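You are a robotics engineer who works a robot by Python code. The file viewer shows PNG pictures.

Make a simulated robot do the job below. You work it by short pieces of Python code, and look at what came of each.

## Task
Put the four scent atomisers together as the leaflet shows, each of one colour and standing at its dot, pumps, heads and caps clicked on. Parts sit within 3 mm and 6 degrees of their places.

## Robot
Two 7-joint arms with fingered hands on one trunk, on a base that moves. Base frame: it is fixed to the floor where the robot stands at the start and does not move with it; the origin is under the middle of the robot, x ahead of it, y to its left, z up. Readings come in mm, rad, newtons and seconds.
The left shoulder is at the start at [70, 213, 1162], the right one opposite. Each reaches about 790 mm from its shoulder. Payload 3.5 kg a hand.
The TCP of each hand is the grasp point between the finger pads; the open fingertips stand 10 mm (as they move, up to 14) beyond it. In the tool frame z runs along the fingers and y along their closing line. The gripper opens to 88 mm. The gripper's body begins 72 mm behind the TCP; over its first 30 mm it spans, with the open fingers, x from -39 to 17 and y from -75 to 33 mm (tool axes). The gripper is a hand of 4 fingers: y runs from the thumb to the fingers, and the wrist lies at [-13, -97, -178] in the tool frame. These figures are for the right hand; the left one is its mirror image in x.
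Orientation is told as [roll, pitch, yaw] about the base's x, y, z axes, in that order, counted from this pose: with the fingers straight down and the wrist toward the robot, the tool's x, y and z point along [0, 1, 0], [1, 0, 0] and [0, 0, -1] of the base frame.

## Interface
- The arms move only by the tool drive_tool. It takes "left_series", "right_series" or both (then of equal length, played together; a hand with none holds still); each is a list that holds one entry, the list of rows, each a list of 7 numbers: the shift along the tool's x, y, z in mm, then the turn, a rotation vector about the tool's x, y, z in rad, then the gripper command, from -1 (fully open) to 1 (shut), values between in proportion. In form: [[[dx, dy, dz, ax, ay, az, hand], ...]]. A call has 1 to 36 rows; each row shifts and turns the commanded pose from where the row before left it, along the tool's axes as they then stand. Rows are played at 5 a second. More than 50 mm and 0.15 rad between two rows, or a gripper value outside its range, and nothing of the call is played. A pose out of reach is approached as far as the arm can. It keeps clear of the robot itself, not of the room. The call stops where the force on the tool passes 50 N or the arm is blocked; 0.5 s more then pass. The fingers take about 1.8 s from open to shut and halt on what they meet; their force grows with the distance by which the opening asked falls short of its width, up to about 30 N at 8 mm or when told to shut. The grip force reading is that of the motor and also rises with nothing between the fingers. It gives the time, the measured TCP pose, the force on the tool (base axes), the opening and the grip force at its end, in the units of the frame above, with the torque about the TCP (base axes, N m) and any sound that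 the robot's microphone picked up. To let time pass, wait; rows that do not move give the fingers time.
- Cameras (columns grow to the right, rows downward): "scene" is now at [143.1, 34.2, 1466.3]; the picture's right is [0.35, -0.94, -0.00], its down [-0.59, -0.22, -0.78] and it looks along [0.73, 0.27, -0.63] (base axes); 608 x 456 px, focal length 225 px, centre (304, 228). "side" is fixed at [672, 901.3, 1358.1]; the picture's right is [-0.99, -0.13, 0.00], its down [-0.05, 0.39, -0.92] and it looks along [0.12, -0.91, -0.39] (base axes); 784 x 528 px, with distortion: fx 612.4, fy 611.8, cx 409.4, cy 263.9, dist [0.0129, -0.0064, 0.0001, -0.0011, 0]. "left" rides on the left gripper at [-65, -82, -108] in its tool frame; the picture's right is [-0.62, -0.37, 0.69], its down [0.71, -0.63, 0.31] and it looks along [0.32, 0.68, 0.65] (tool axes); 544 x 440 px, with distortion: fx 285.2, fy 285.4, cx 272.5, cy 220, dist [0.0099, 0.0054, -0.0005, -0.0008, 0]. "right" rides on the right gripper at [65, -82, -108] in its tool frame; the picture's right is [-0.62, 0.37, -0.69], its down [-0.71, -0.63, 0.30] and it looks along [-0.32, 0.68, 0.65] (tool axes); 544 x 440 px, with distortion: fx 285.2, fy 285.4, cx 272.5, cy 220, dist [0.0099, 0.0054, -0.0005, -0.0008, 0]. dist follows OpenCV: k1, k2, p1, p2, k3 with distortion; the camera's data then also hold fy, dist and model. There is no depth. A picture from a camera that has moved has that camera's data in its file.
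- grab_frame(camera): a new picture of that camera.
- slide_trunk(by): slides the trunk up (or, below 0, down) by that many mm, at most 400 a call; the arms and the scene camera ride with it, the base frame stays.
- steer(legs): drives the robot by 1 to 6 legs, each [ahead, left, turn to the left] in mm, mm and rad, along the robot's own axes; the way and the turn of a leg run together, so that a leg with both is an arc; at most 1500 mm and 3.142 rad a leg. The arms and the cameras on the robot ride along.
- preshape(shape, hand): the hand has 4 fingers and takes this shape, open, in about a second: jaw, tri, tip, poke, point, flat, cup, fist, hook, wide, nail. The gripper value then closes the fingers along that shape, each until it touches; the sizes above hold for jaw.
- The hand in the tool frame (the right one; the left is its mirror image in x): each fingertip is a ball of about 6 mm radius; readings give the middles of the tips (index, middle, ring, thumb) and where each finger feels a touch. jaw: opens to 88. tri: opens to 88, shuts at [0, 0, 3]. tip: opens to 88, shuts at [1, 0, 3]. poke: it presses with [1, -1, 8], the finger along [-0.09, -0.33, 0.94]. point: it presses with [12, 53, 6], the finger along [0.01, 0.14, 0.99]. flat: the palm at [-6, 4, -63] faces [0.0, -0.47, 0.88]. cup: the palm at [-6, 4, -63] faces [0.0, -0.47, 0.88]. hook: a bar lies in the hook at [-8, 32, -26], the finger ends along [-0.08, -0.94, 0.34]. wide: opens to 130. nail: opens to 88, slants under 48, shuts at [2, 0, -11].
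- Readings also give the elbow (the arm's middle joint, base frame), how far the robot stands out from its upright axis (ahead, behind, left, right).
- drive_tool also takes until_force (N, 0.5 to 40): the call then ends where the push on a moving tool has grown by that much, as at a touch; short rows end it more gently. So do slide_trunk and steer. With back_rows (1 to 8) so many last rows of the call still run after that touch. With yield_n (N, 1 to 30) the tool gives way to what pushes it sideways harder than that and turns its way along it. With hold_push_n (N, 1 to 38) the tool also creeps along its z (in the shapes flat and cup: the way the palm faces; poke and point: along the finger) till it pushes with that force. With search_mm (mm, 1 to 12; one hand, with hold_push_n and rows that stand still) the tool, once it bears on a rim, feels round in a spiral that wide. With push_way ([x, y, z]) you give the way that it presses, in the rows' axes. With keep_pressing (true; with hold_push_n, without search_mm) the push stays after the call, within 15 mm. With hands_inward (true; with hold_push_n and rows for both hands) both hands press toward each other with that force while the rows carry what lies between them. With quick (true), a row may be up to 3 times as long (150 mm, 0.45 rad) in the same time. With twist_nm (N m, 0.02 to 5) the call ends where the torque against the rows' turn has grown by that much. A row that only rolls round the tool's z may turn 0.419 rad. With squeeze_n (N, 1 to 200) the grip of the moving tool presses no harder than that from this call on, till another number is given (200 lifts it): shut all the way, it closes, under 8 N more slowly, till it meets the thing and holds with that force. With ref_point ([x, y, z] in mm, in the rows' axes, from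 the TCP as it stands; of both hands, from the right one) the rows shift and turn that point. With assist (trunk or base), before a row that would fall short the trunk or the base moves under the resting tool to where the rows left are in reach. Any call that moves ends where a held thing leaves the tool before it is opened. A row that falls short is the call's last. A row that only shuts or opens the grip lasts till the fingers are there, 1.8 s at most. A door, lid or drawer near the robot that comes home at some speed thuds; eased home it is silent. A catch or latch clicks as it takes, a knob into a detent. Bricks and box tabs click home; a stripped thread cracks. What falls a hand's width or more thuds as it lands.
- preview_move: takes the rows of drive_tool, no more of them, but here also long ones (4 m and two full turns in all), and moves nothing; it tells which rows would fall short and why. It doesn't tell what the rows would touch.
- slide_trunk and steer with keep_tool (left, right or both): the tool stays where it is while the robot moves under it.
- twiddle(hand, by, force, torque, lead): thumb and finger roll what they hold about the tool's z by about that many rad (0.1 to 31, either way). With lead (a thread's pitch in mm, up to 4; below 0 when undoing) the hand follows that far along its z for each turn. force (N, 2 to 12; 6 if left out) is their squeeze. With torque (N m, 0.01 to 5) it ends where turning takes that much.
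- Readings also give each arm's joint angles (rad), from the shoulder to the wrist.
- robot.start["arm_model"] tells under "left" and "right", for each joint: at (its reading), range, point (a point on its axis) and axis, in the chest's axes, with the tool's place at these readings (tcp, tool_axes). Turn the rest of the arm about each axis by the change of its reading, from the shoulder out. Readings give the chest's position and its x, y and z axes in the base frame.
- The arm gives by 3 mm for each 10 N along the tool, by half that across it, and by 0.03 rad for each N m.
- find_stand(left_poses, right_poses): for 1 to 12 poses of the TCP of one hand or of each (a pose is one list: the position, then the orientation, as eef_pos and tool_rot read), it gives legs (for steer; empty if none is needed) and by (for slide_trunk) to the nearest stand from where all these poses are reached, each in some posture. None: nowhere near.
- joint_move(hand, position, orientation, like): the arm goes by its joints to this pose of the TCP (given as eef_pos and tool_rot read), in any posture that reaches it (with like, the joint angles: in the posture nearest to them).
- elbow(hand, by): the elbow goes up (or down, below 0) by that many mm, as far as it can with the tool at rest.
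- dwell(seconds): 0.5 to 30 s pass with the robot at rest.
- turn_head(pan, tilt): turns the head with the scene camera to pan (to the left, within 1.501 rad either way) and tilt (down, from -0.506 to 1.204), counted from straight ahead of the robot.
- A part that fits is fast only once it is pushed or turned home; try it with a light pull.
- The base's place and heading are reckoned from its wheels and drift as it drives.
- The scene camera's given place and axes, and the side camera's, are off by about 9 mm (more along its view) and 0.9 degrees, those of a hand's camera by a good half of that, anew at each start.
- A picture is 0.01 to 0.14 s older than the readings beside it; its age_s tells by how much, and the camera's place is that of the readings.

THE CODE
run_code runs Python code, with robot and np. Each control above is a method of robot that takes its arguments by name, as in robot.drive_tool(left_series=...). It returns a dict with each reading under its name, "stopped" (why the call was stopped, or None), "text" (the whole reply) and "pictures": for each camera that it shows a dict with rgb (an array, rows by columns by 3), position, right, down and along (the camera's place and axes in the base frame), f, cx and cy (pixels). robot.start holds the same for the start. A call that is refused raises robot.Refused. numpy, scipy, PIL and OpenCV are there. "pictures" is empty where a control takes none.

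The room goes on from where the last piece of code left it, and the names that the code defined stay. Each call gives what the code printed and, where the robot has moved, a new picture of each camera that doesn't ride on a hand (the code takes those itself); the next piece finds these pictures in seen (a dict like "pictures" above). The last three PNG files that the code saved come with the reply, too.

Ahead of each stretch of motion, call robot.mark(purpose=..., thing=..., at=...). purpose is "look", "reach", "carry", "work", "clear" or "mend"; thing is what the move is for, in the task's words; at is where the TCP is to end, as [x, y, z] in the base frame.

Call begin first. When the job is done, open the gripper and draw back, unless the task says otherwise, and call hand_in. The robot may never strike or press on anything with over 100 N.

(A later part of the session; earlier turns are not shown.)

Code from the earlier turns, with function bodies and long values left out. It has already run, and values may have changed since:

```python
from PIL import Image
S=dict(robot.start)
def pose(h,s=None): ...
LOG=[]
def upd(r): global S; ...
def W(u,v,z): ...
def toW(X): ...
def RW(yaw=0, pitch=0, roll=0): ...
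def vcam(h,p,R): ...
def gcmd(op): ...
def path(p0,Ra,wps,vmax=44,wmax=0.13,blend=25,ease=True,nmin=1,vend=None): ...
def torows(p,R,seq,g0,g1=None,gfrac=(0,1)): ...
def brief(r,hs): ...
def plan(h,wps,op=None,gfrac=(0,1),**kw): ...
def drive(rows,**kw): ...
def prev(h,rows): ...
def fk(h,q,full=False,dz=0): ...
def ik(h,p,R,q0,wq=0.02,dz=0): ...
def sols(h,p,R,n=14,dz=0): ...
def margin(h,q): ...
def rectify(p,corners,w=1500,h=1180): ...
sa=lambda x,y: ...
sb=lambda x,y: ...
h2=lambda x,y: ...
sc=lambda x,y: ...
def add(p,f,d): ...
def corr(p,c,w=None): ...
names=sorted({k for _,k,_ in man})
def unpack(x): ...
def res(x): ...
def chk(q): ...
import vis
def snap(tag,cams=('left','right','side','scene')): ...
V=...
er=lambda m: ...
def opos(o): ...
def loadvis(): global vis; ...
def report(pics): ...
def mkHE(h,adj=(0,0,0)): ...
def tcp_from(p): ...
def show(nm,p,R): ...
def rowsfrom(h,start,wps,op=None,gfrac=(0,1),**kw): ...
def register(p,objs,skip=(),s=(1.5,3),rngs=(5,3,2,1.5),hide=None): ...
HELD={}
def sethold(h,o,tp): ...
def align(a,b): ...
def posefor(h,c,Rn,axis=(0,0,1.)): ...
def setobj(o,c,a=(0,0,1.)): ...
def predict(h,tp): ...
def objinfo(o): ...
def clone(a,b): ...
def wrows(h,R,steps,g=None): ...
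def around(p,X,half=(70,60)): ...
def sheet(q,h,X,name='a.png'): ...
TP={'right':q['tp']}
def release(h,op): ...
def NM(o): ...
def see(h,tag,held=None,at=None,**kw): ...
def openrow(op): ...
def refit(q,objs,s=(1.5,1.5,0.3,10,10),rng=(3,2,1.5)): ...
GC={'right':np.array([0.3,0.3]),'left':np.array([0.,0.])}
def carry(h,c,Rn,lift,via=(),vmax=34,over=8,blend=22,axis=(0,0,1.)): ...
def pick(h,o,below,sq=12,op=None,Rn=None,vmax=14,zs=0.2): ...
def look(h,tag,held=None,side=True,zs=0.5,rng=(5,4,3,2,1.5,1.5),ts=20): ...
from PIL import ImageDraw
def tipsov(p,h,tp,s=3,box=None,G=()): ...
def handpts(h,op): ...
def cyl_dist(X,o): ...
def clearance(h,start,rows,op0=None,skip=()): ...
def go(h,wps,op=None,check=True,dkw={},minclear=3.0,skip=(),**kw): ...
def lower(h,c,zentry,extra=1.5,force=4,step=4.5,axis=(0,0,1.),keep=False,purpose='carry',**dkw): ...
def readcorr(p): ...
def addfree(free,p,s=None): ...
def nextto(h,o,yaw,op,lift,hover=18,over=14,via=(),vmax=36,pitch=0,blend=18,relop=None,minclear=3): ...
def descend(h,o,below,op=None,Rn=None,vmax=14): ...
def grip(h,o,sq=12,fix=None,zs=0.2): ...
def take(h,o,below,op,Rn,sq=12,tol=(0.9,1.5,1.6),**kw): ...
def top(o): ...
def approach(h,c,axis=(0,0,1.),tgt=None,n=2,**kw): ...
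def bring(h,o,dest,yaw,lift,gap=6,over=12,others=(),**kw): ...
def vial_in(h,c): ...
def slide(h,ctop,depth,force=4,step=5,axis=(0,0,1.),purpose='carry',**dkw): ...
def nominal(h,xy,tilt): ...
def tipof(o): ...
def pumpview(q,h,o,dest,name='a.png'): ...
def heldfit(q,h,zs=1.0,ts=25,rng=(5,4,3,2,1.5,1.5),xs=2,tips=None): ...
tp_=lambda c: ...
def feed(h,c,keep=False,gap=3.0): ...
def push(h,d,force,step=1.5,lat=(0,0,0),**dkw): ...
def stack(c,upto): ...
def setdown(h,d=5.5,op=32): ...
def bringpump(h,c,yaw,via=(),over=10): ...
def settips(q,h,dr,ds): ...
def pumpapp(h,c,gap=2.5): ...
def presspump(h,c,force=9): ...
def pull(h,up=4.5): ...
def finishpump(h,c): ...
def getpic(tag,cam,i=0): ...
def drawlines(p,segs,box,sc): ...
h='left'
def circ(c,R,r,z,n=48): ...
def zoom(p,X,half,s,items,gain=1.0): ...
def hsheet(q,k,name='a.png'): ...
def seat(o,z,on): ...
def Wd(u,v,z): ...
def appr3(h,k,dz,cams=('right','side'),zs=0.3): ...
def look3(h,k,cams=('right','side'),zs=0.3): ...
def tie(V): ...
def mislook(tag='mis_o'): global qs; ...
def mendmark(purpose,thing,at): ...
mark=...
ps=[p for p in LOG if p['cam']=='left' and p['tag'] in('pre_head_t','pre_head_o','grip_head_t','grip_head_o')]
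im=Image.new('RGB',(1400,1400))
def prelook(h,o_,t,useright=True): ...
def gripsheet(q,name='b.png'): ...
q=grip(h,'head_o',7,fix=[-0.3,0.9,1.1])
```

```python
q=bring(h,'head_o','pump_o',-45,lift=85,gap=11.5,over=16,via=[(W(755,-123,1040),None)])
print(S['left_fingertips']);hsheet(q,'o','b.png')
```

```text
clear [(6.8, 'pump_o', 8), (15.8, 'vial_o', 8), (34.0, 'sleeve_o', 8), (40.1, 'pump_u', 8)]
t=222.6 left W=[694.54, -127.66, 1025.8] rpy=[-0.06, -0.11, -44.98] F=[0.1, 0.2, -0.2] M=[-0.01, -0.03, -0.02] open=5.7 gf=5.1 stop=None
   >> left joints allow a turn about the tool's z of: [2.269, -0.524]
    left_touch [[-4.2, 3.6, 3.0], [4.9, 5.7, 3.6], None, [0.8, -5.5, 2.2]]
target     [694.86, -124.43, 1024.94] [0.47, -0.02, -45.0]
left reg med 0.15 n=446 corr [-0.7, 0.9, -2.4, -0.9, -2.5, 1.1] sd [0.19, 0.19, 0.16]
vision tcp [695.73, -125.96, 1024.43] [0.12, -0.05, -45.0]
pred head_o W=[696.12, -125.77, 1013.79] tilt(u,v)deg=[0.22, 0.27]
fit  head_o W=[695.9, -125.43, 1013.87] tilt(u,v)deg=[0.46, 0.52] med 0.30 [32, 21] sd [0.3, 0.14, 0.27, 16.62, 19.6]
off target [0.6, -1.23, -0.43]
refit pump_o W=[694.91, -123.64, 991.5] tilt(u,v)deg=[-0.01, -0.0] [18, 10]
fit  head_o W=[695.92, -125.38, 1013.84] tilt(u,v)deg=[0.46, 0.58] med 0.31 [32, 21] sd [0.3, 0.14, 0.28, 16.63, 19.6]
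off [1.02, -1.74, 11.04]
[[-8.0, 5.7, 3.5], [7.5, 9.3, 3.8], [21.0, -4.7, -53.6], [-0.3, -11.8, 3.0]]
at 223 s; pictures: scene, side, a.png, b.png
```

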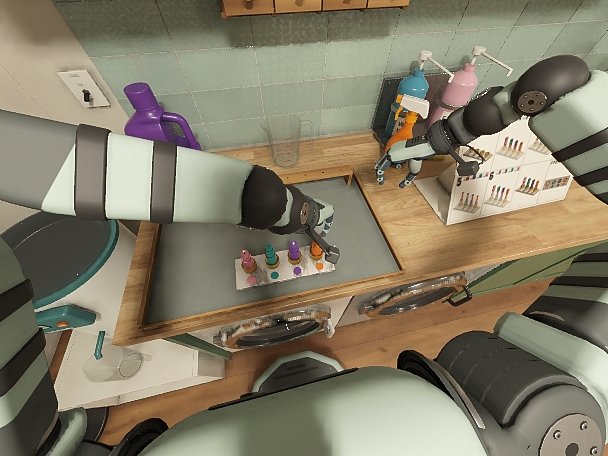

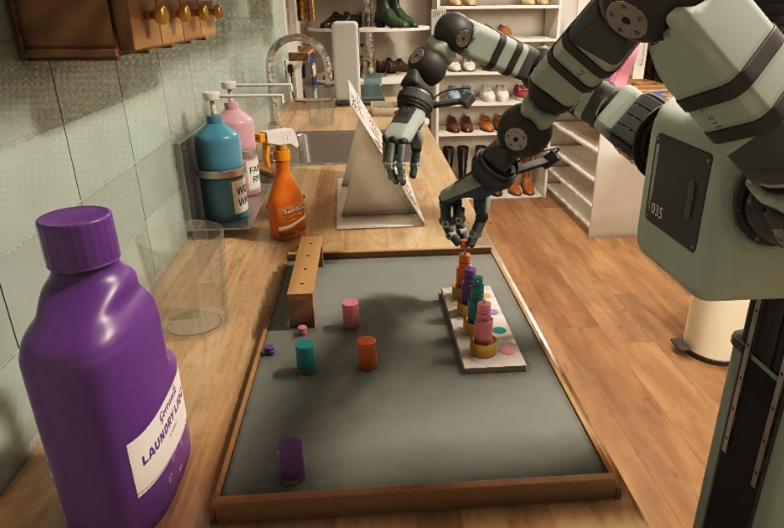

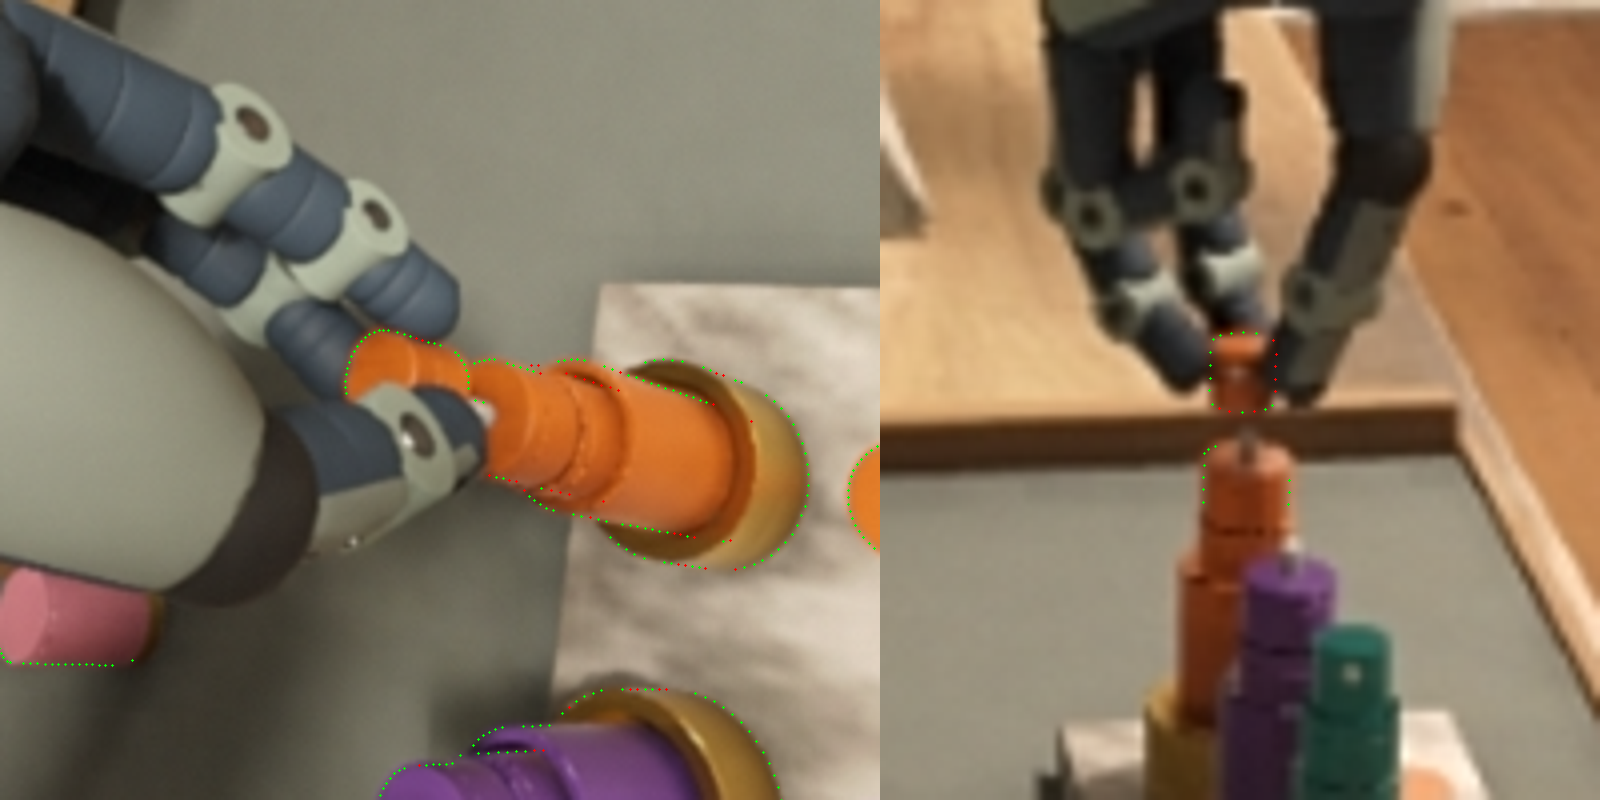

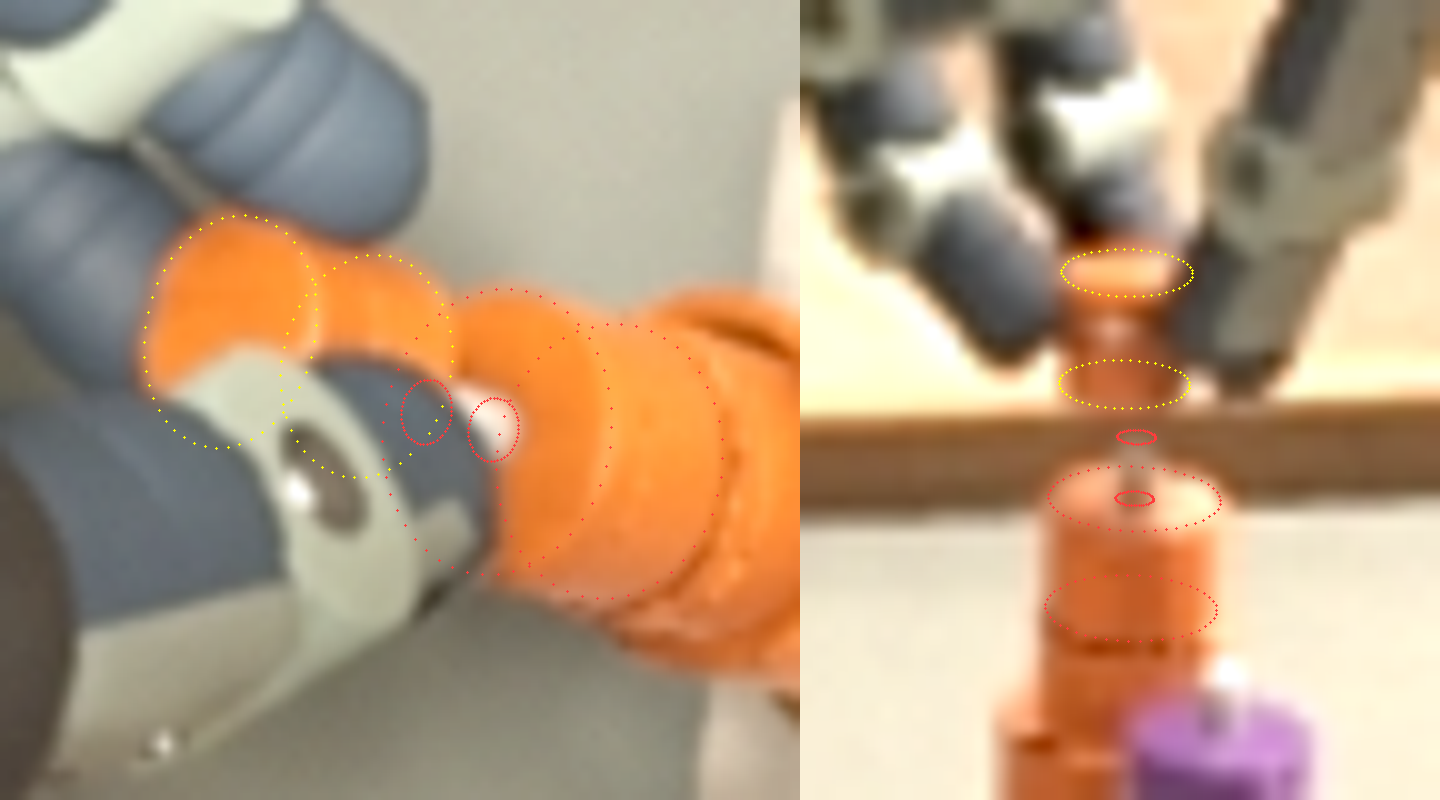

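```python
q=approach(h,top('pump_o')+[0,0,7.4],zs=0.3,ts=10)
hsheet(q,'o');print(S['left_fingertips'])
```

```text
held head_o origin in tool [0.48, -0.24, 10.59] tilt deg [0.83, 0.0]
t=223.3 left W=[693.64, -126.63, 1023.4] rpy=[0.69, -0.17, -44.98] F=[-0.7, 0.2, 1.3] M=[-0.01, -0.01, -0.02] open=5.7 gf=5.3 stop=None
   >> left joints allow a turn about the tool's z of: [2.269, -0.524]
    left_touch [[-3.6, 4.4, 3.2], [5.1, 5.0, 2.8], None, [0.7, -6.1, 2.1]]
left reg med 0.15 n=450 corr [0.4, 2.1, -0.2, 1.2, -2.4, -0.2] sd [0.19, 0.18, 0.16]
vision tcp [694.07, -124.13, 1021.36] [0.8, -0.13, -45.03]
pred head_o W=[694.36, -123.53, 1010.78] tilt(u,v)deg=[-0.07, 0.11]
fit  head_o W=[694.38, -123.5, 1010.87] tilt(u,v)deg=[-0.04, 0.11] med 0.25 [29, 15] sd [0.27, 0.13, 0.23, 9.57, 9.96]
off target [-0.52, 0.14, 0.68]
[[-8.0, 5.7, 3.5], [7.5, 9.3, 3.8], [21.0, -4.7, -53.6], [-0.3, -11.8, 3.0]]
at 223 s; pictures: scene, side, a.png
```

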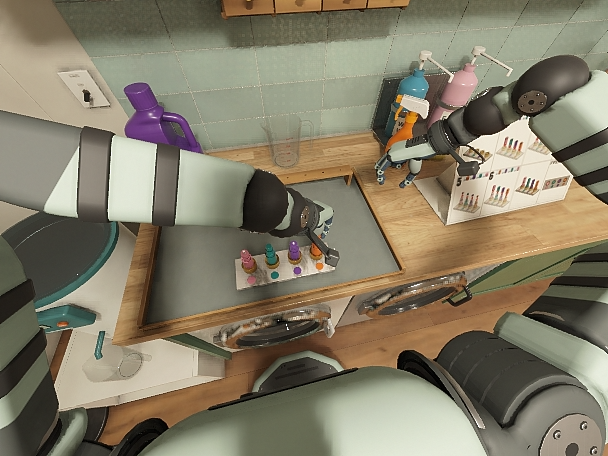

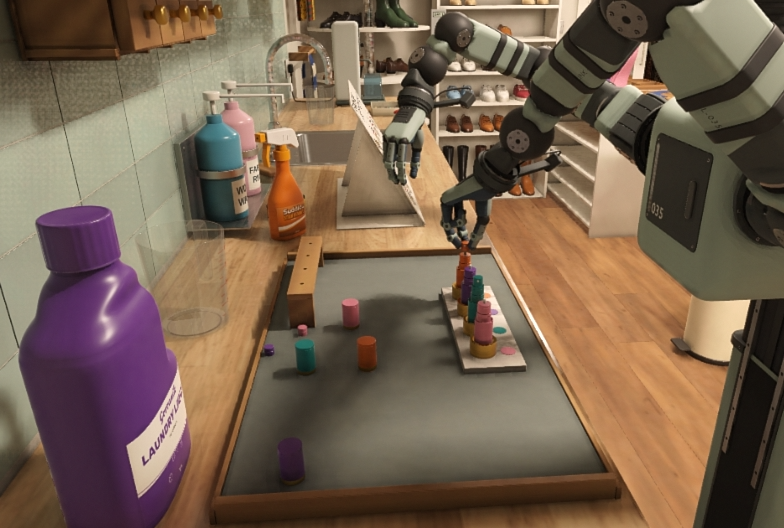

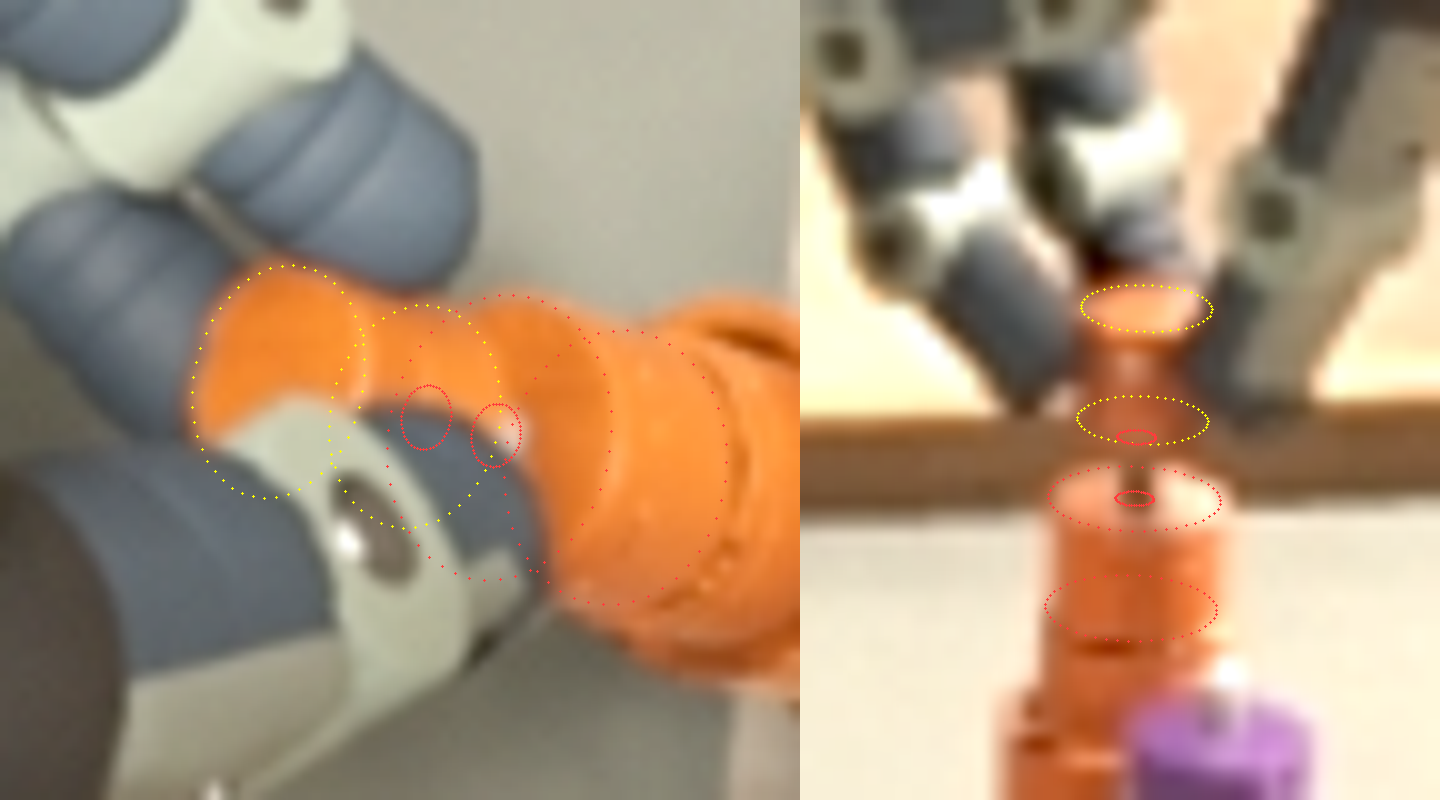

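```python
mark('work',NM('head_o'),TP[h][0]-[0,0,8.1])
r=push(h,11,8,step=1.5,lat=Wd(0.4,-0.1,0))
q=see(h,'push_head_o','head_o',zs=1.0,ts=10);print('above collar',np.round(toW(opos('head_o')-top('pump_o')),2).tolist());hsheet(q,'o');print(S['left_fingertips'])
```

```text
t=225.5 left W=[694.53, -126.32, 1014.3] rpy=[0.57, -0.29, -44.98] F=[-0.3, -0.6, 5.2] M=[0.01, 0.02, 0.0] open=6.0 gf=7.2 stop=None
   >> left joints allow a turn about the tool's z of: [2.269, -0.524] | heard: snap
    left_touch [[-3.2, 3.9, 2.8], [4.2, 6.1, 3.3], None, [1.3, -6.2, 2.4]]
left reg med 0.15 n=447 corr [1.7, 2.2, -1.5, 0.4, -3.1, 0.4] sd [0.18, 0.17, 0.14]
vision tcp [694.45, -124.29, 1012.63] [0.73, -0.31, -44.98]
pred head_o W=[694.76, -123.72, 1002.04] tilt(u,v)deg=[-0.14, 0.29]
fit  head_o W=[695.8, -123.6, 1003.02] tilt(u,v)deg=[-0.13, 0.21] med 0.23 [25, 14] sd [0.41, 0.14, 0.39, 9.83, 9.97]
above collar [0.89, 0.04, 0.23]
[[-6.7, 6.5, 3.3], [7.6, 9.6, 1.9], [21.4, -3.1, -55.4], [-0.6, -10.4, 1.6]]
at 226 s; pictures: scene, side, a.png
```

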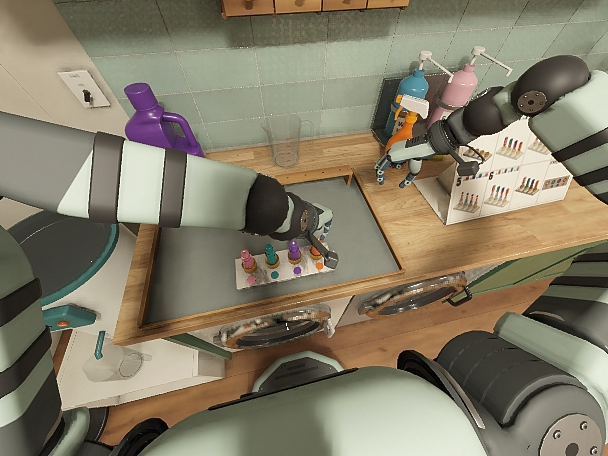

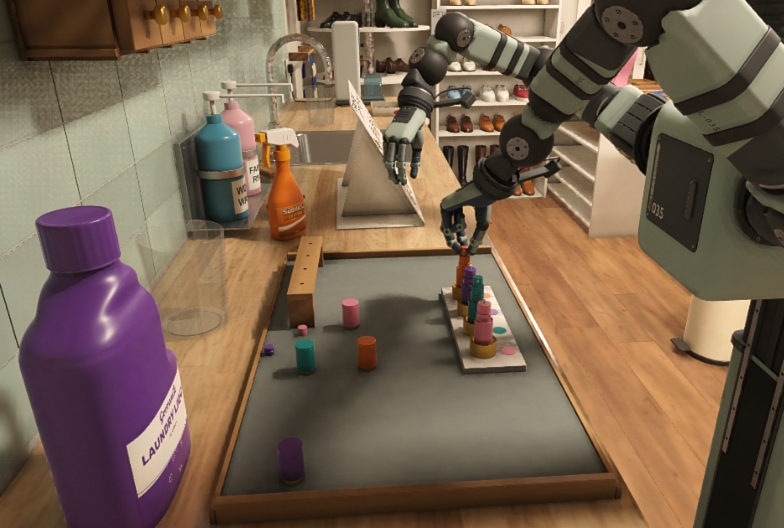

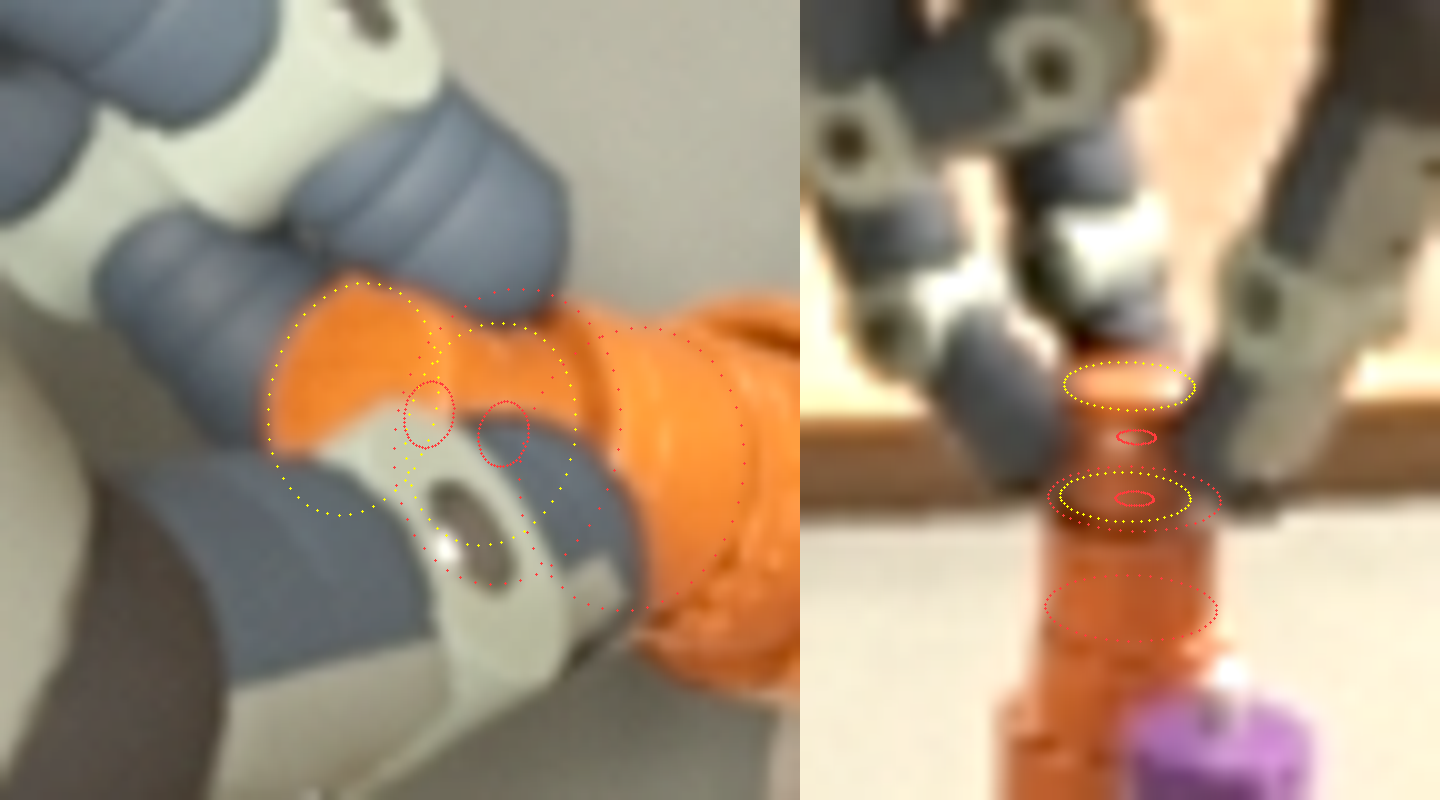

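```python
sethold(h,'head_o',TP[h]);HELD[h]['c'][2]=10.2
q=pull(h,4.0);hsheet(q,'o')
```

```text
held head_o origin in tool [1.32, 0.41, 9.63] tilt deg [0.79, 0.07]
t=226.4 left W=[694.97, -124.37, 1019.3] rpy=[0.57, -0.17, -44.98] F=[0.3, -0.3, -0.3] M=[0.03, -0.01, 0.02] open=4.8 gf=4.8 stop=None
   >> left joints allow a turn about the tool's z of: [2.269, -0.524]
    left_touch [[-3.6, 4.2, 3.0], [5.1, 6.5, 3.8], None, [0.9, -5.5, 2.6]]
left reg med 0.17 n=448 corr [-0.2, 2.0, -0.7, -1.8, -2.2, 0.7] sd [0.18, 0.17, 0.15]
vision tcp [694.73, -123.1, 1016.7] [0.76, -0.13, -45.02]
pred head_o W=[696.07, -122.38, 1006.52] tilt(u,v)deg=[-0.02, 0.06]
fit  head_o W=[695.3, -122.5, 1006.33] tilt(u,v)deg=[0.02, 0.08] med 0.28 [32, 14] sd [0.36, 0.13, 0.35, 9.66, 9.96]
at 226 s; pictures: scene, side, b.png, a.png
```

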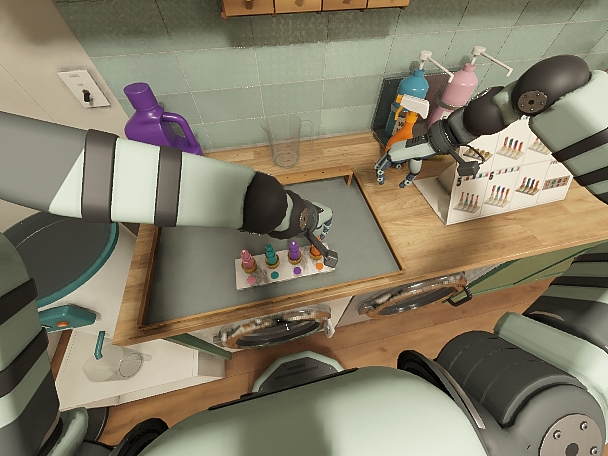

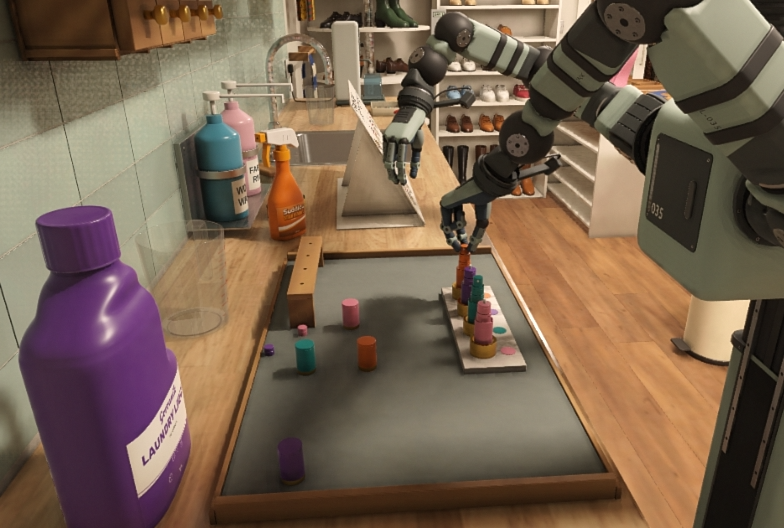

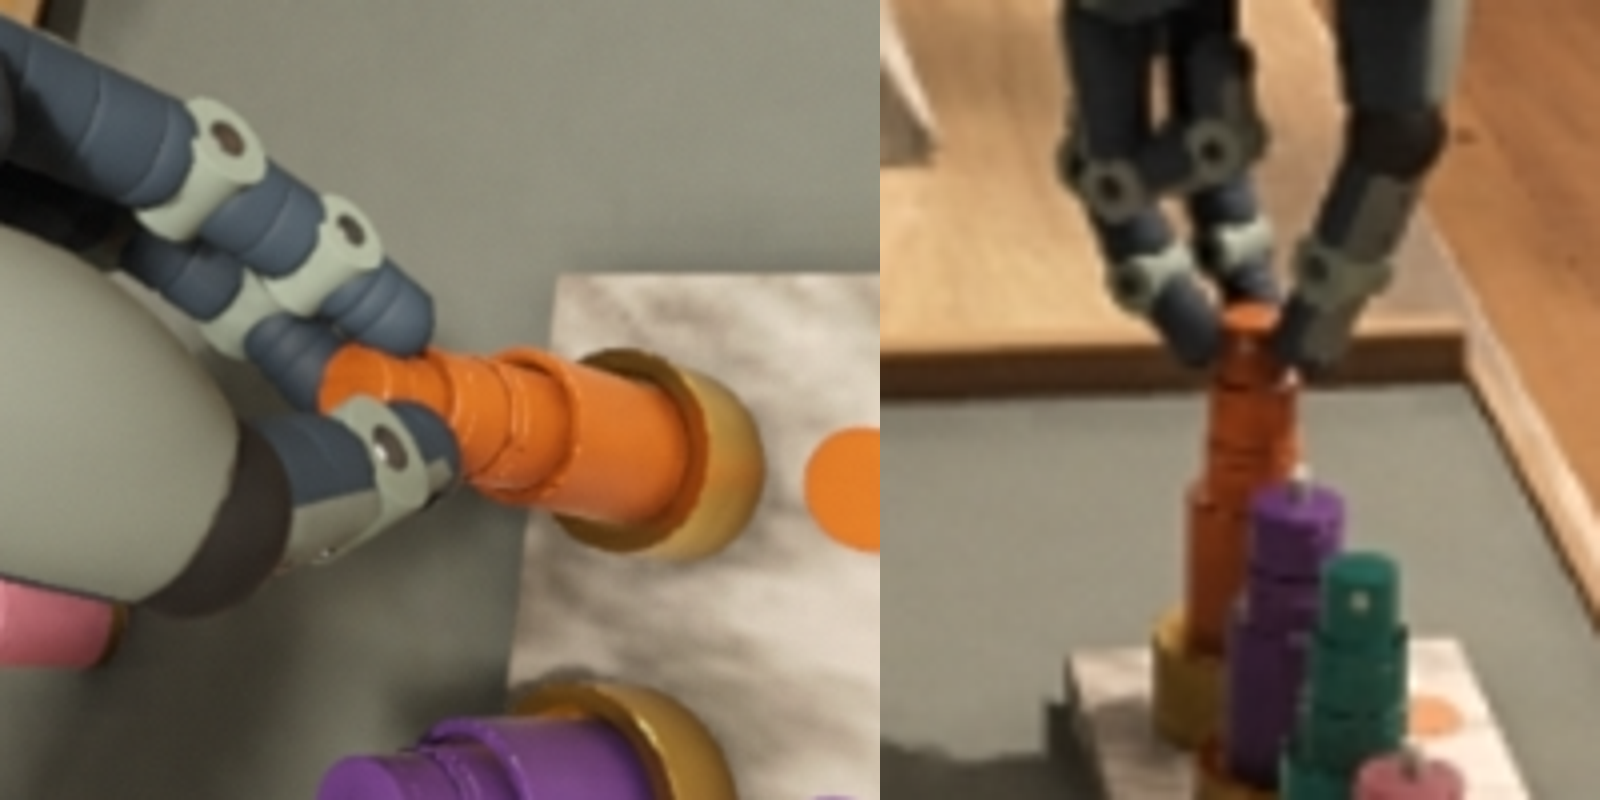

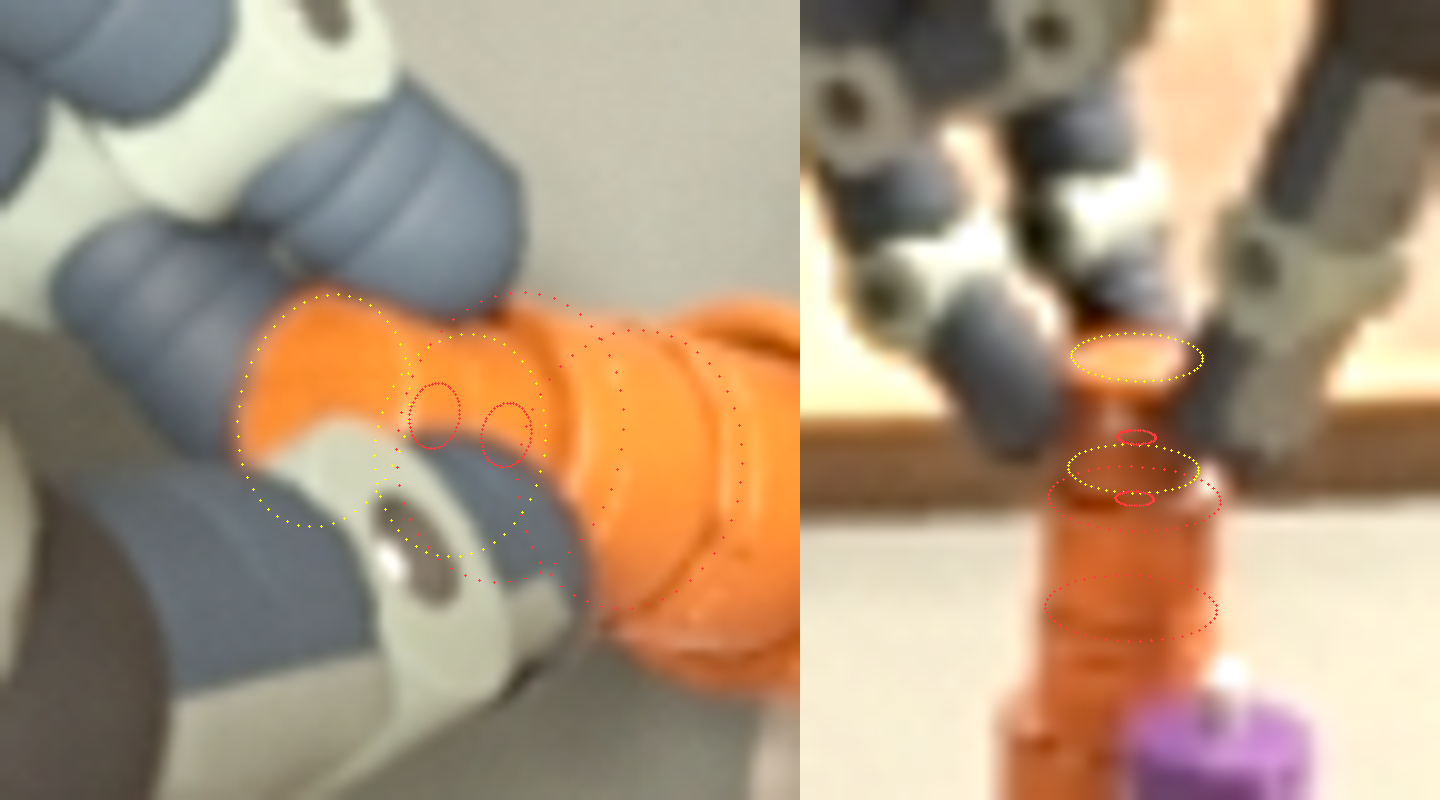

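```python
def lean(R,deg): return vis.rv(Wd(0,1,0)*np.radians(-deg))@R
def nextR(h,o,Rn,op,lift,hover=18,over=14,via=(),vmax=40,blend=18,minclear=3,off=(0,0,0)):
    t=top(o)+[0,0,hover]+np.array(off);mark('reach',NM(o),t);p0=TP[h][0]
    go(h,[(p0+[0,0,lift],None),*via,(t+[0,0,over],Rn),(t,None)],vmax=vmax,blend=blend,op=op,gfrac=(0.3,0.9),minclear=minclear)
    q=see(h,'hov_'+o);show('target    ',t,Rn);return q
def setdown2(h,d,op,lat=(0,0,0)):
    o=HELD[h]['o'];mark('carry',NM(o),TP[h][0]-[0,0,d-1]);l=np.array(lat,float)
    drive({h:wrows(h,TP[h][1],[l+[0,0,-d/2],[0,0,-d/2]])},until_force=3);TP[h]=(TP[h][0]+l-[0,0,d-1],TP[h][1])
    release(h,op);HELD[h]=None
setdown2(h,4.6,24,Wd(0.2,-1.4,0))
for o_,z in(('vial_o',934.7),('pump_o',991.5),('head_o',1002.9)): setobj(o_,W(695.5,-123.9,z))
Ru=lean(RW(-45),10)
q=nextR(h,'head_u',Ru,17,lift=34,hover=17,over=22,via=[(W(880,-35,1025),None)],vmax=42,off=Wd(-0.6,0,0))
refit(q,['head_u'],s=(1.5,1.5,0.05,0.5,0.5));sheet(q,h,opos('head_u')+[0,0,10]);print(S['left_fingertips'])
```

```text
t=227.6 left W=[693.94, -127.11, 1016.2] rpy=[0.57, -0.17, -44.98] F=[-0.9, 0.5, 2.5] M=[0.0, -0.03, -0.02] open=4.1 gf=6.4 stop=stopped in row 2 (left hand): the force on the tool changed by as much as was asked; the commanded pose now lies on the row's line, as far along as the tool got
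   >> left joints allow a turn about the tool's z of: [2.269, -0.524] | stopped in row 2 (left hand): the force on the tool changed by as much as was asked; the commanded pose now lies on the row's line, as far along as the tool got
    left_touch [[-3.7, 4.5, 4.1], [6.1, 6.4, 3.0], None, [0.7, -5.8, 3.2]]
t=229.1 left W=[694.31, -126.38, 1014.5] rpy=[0.57, -0.17, -44.98] F=[0.8, -0.7, 0.8] M=[-0.01, 0.03, -0.01] open=21.6 gf=0.1 stop=None
   >> left joints allow a turn about the tool's z of: [2.269, -0.524]
clear [(5.3, 'head_o', 1), (8.3, 'head_u', 12), (8.3, 'pump_o', 1), (13.2, 'vial_o', 1)]
t=232.1 left W=[976.2, 4.26, 953.1] rpy=[7.22, -7.1, -45.21] F=[-0.5, -0.5, -0.4] M=[-0.01, 0.01, 0.01] open=15.9 gf=0.0 stop=None
   >> left joints allow a turn about the tool's z of: [0.698, -1.396]
left reg med 0.27 n=193 corr [0.7, 1.9, 0.2, 2.6, 0.5, 0.5] sd [0.19, 0.36, 0.11]
vision tcp [976.21, 5.05, 949.27] [7.34, -7.01, -45.48]
target     [978.34, 5.31, 949.3] [7.11, -7.05, -45.44]
refit head_u W=[978.95, 5.27, 920.94] tilt(u,v)deg=[-0.0, -0.0] [40, 21]
[[-6.8, 15.2, 4.4], [8.0, 15.1, 4.5], [20.8, -6.0, -47.0], [-0.4, -14.8, 2.5]]
at 232 s; pictures: scene, side, a.png
```

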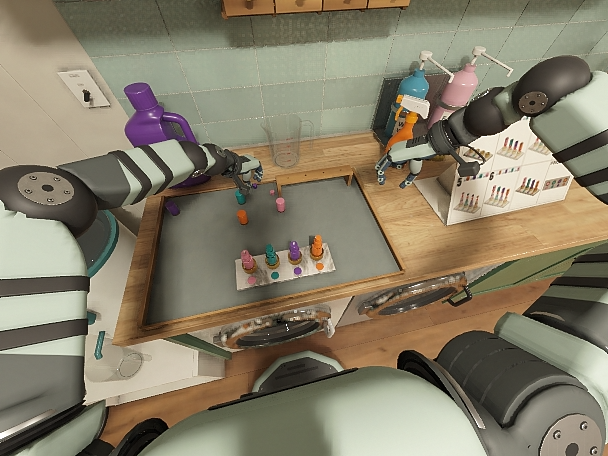

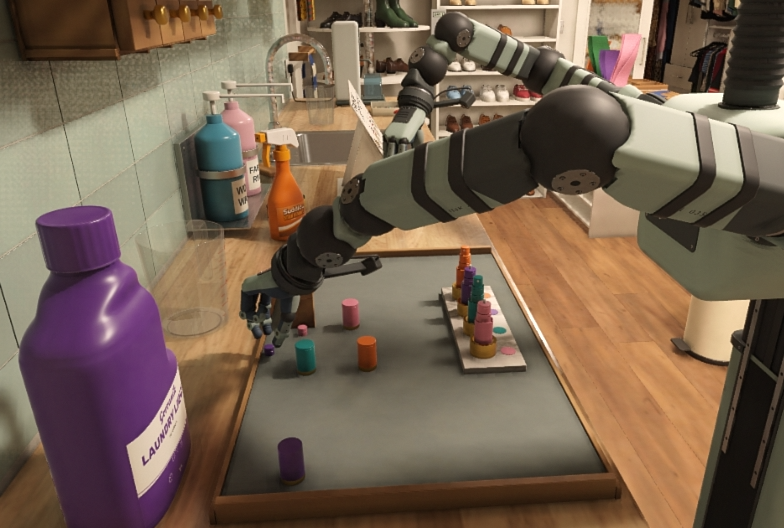

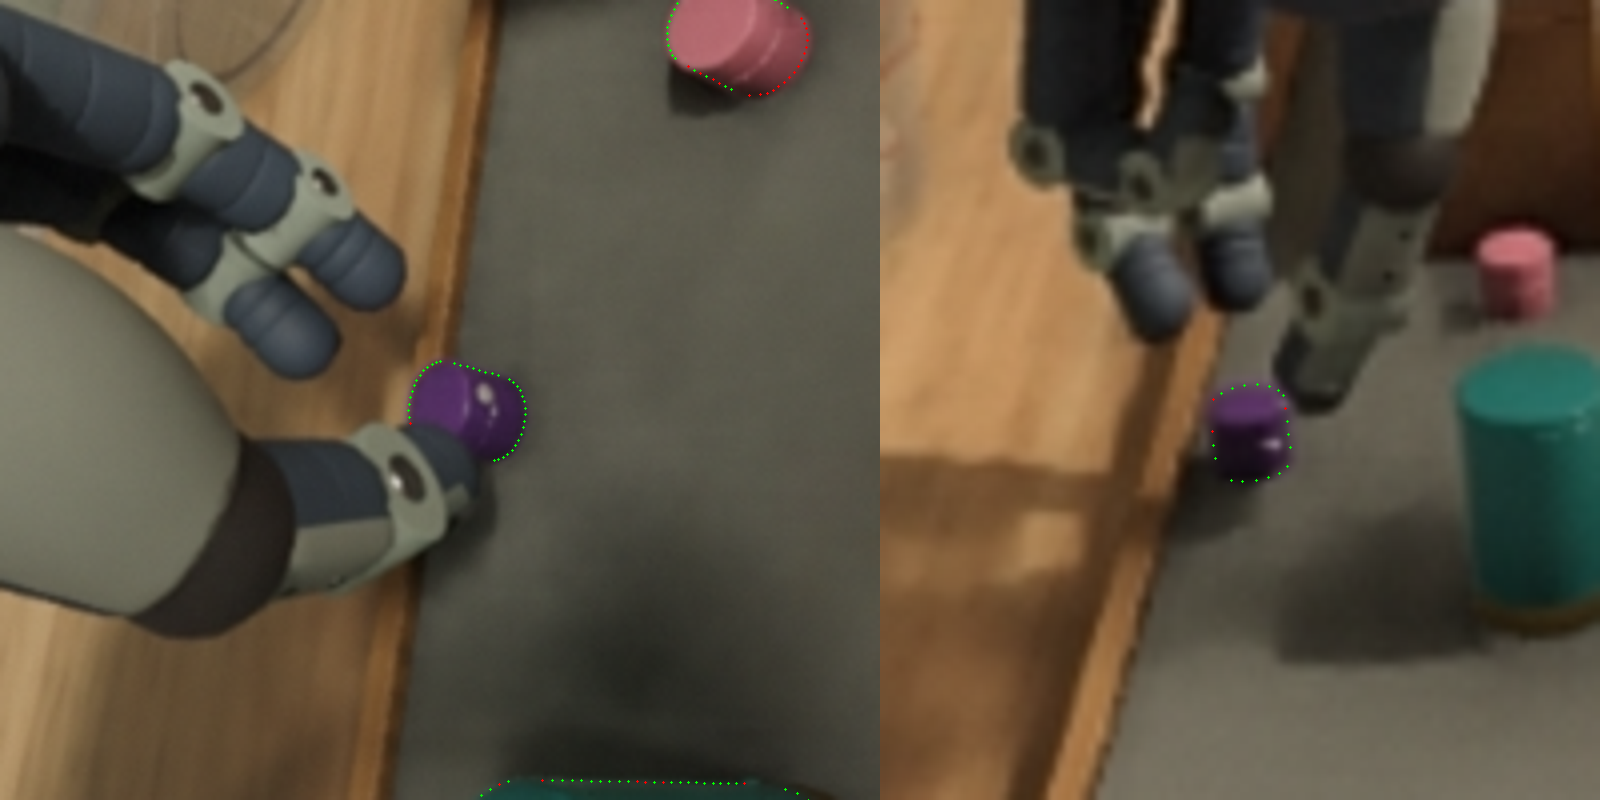

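```python
refit(q,['head_u','head_p','cap_t'],s=(1.0,1.0,0.05,0.5,0.5));show('tp',*TP[h])
def ovl(p,X,half,s):
    box=[int(x) for x in around(p,X,half)];im=tipsov(p,h,TP[h],s,box,q['G']);d=ImageDraw.Draw(im);cp=vis.campose(p,V)
    for u_,z_,col in((990.3,920.94,(255,0,0)),(990.3,924,(0,255,255)),(995.8,924,(255,0,255))):
        for v_ in np.arange(-40,50,2.5):
            x,y=(vis.pj(p,cp,np.array(W(u_,v_,z_)))[0]-box[:2]+.5)*s;d.ellipse([x-1.5,y-1.5,x+1.5,y+1.5],fill=col)
    return im
ovl(q['left'],opos('head_u')+[0,0,12],(70,65),7).save('a.png');ovl(q['side'],opos('head_u')+[0,0,12],(35,35),13).save('b.png')
```

```text
refit head_u W=[978.7, 4.98, 920.94] tilt(u,v)deg=[-0.0, -0.0] [40, 23]
refit head_p W=[938.51, -45.02, 920.95] tilt(u,v)deg=[0.0, 0.0] [56, 24]
refit cap_t W=[926.03, 50.96, 920.94] tilt(u,v)deg=[0.0, 0.0] [63, 60]
tp [976.3, 4.67, 948.95] [7.3, -6.97, -45.52]
at 232 s; pictures: a.png, b.png
```

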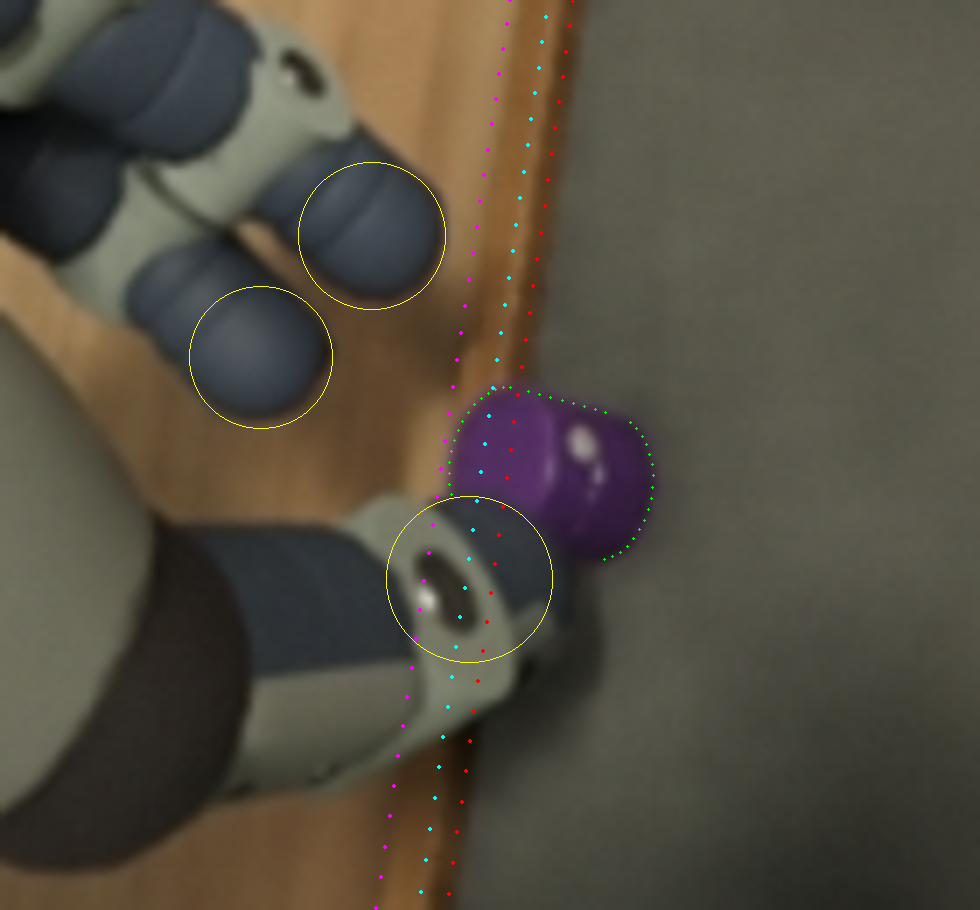

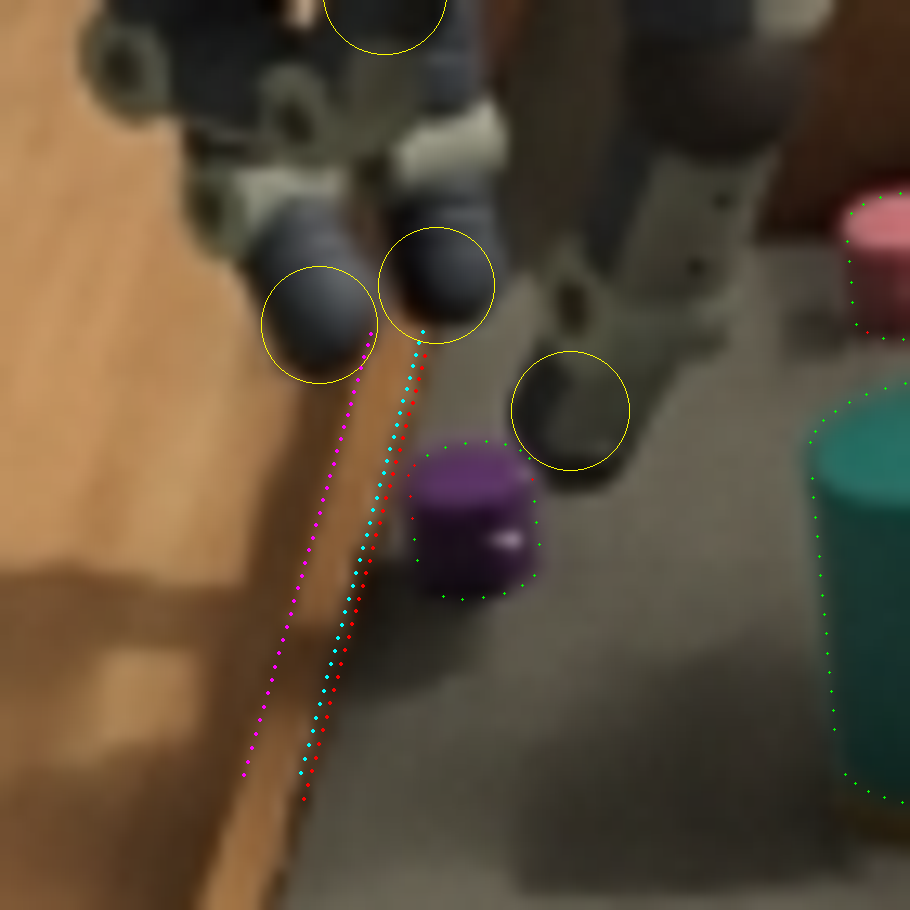

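```python
setobj('head_u',opos('head_u')+Wd(0.15,0,0))
def descR(h,o,Rn,z0,gc=(0.1,0.3),force=None):
    P_=opos(o).copy();t=P_-Rn@np.array([gc[0],gc[1],3.2]);t[2]=z0;mark('reach',NM(o),t)
    p0=TP[h][0];mid=np.r_[t[:2],p0[2]-min(5,(p0[2]-t[2])/3)]
    drive({h:rowsfrom(h,TP[h],[(mid,Rn),(t,None)],vmax=7,blend=3,nmin=3)},**({'until_force':force} if force else {}));TP[h]=(t,Rn)
    q=see(h,'pre_'+o);e=TP[h][1].T@(t-TP[h][0]);print('left to go (tool)',np.round(e,2).tolist(),S[h+'_fingertips']);return q,e
q,e=descR(h,'head_u',lean(RW(-45),5),933.0,force=2.5);gripsheet(q)
```

```text
t=233.6 left W=[978.22, 5.04, 936.1] rpy=[3.72, -3.5, -44.86] F=[-0.2, -1.0, -0.8] M=[0.01, -0.02, -0.01] open=15.9 gf=0.0 stop=None
   >> left joints allow a turn about the tool's z of: [0.524, -1.222]
left reg med 0.27 n=168 corr [1.3, 1.7, -0.4, 1.8, 0.4, 0.5] sd [0.19, 0.34, 0.12]
vision tcp [978.89, 5.01, 933.54] [3.67, -3.37, -45.06]
left to go (tool) [-0.38, -0.54, 0.49] [[-6.8, 15.2, 4.4], [8.0, 15.1, 4.5], [20.8, -6.0, -47.0], [-0.4, -14.8, 2.5]]
at 234 s; pictures: scene, side, b.png
```

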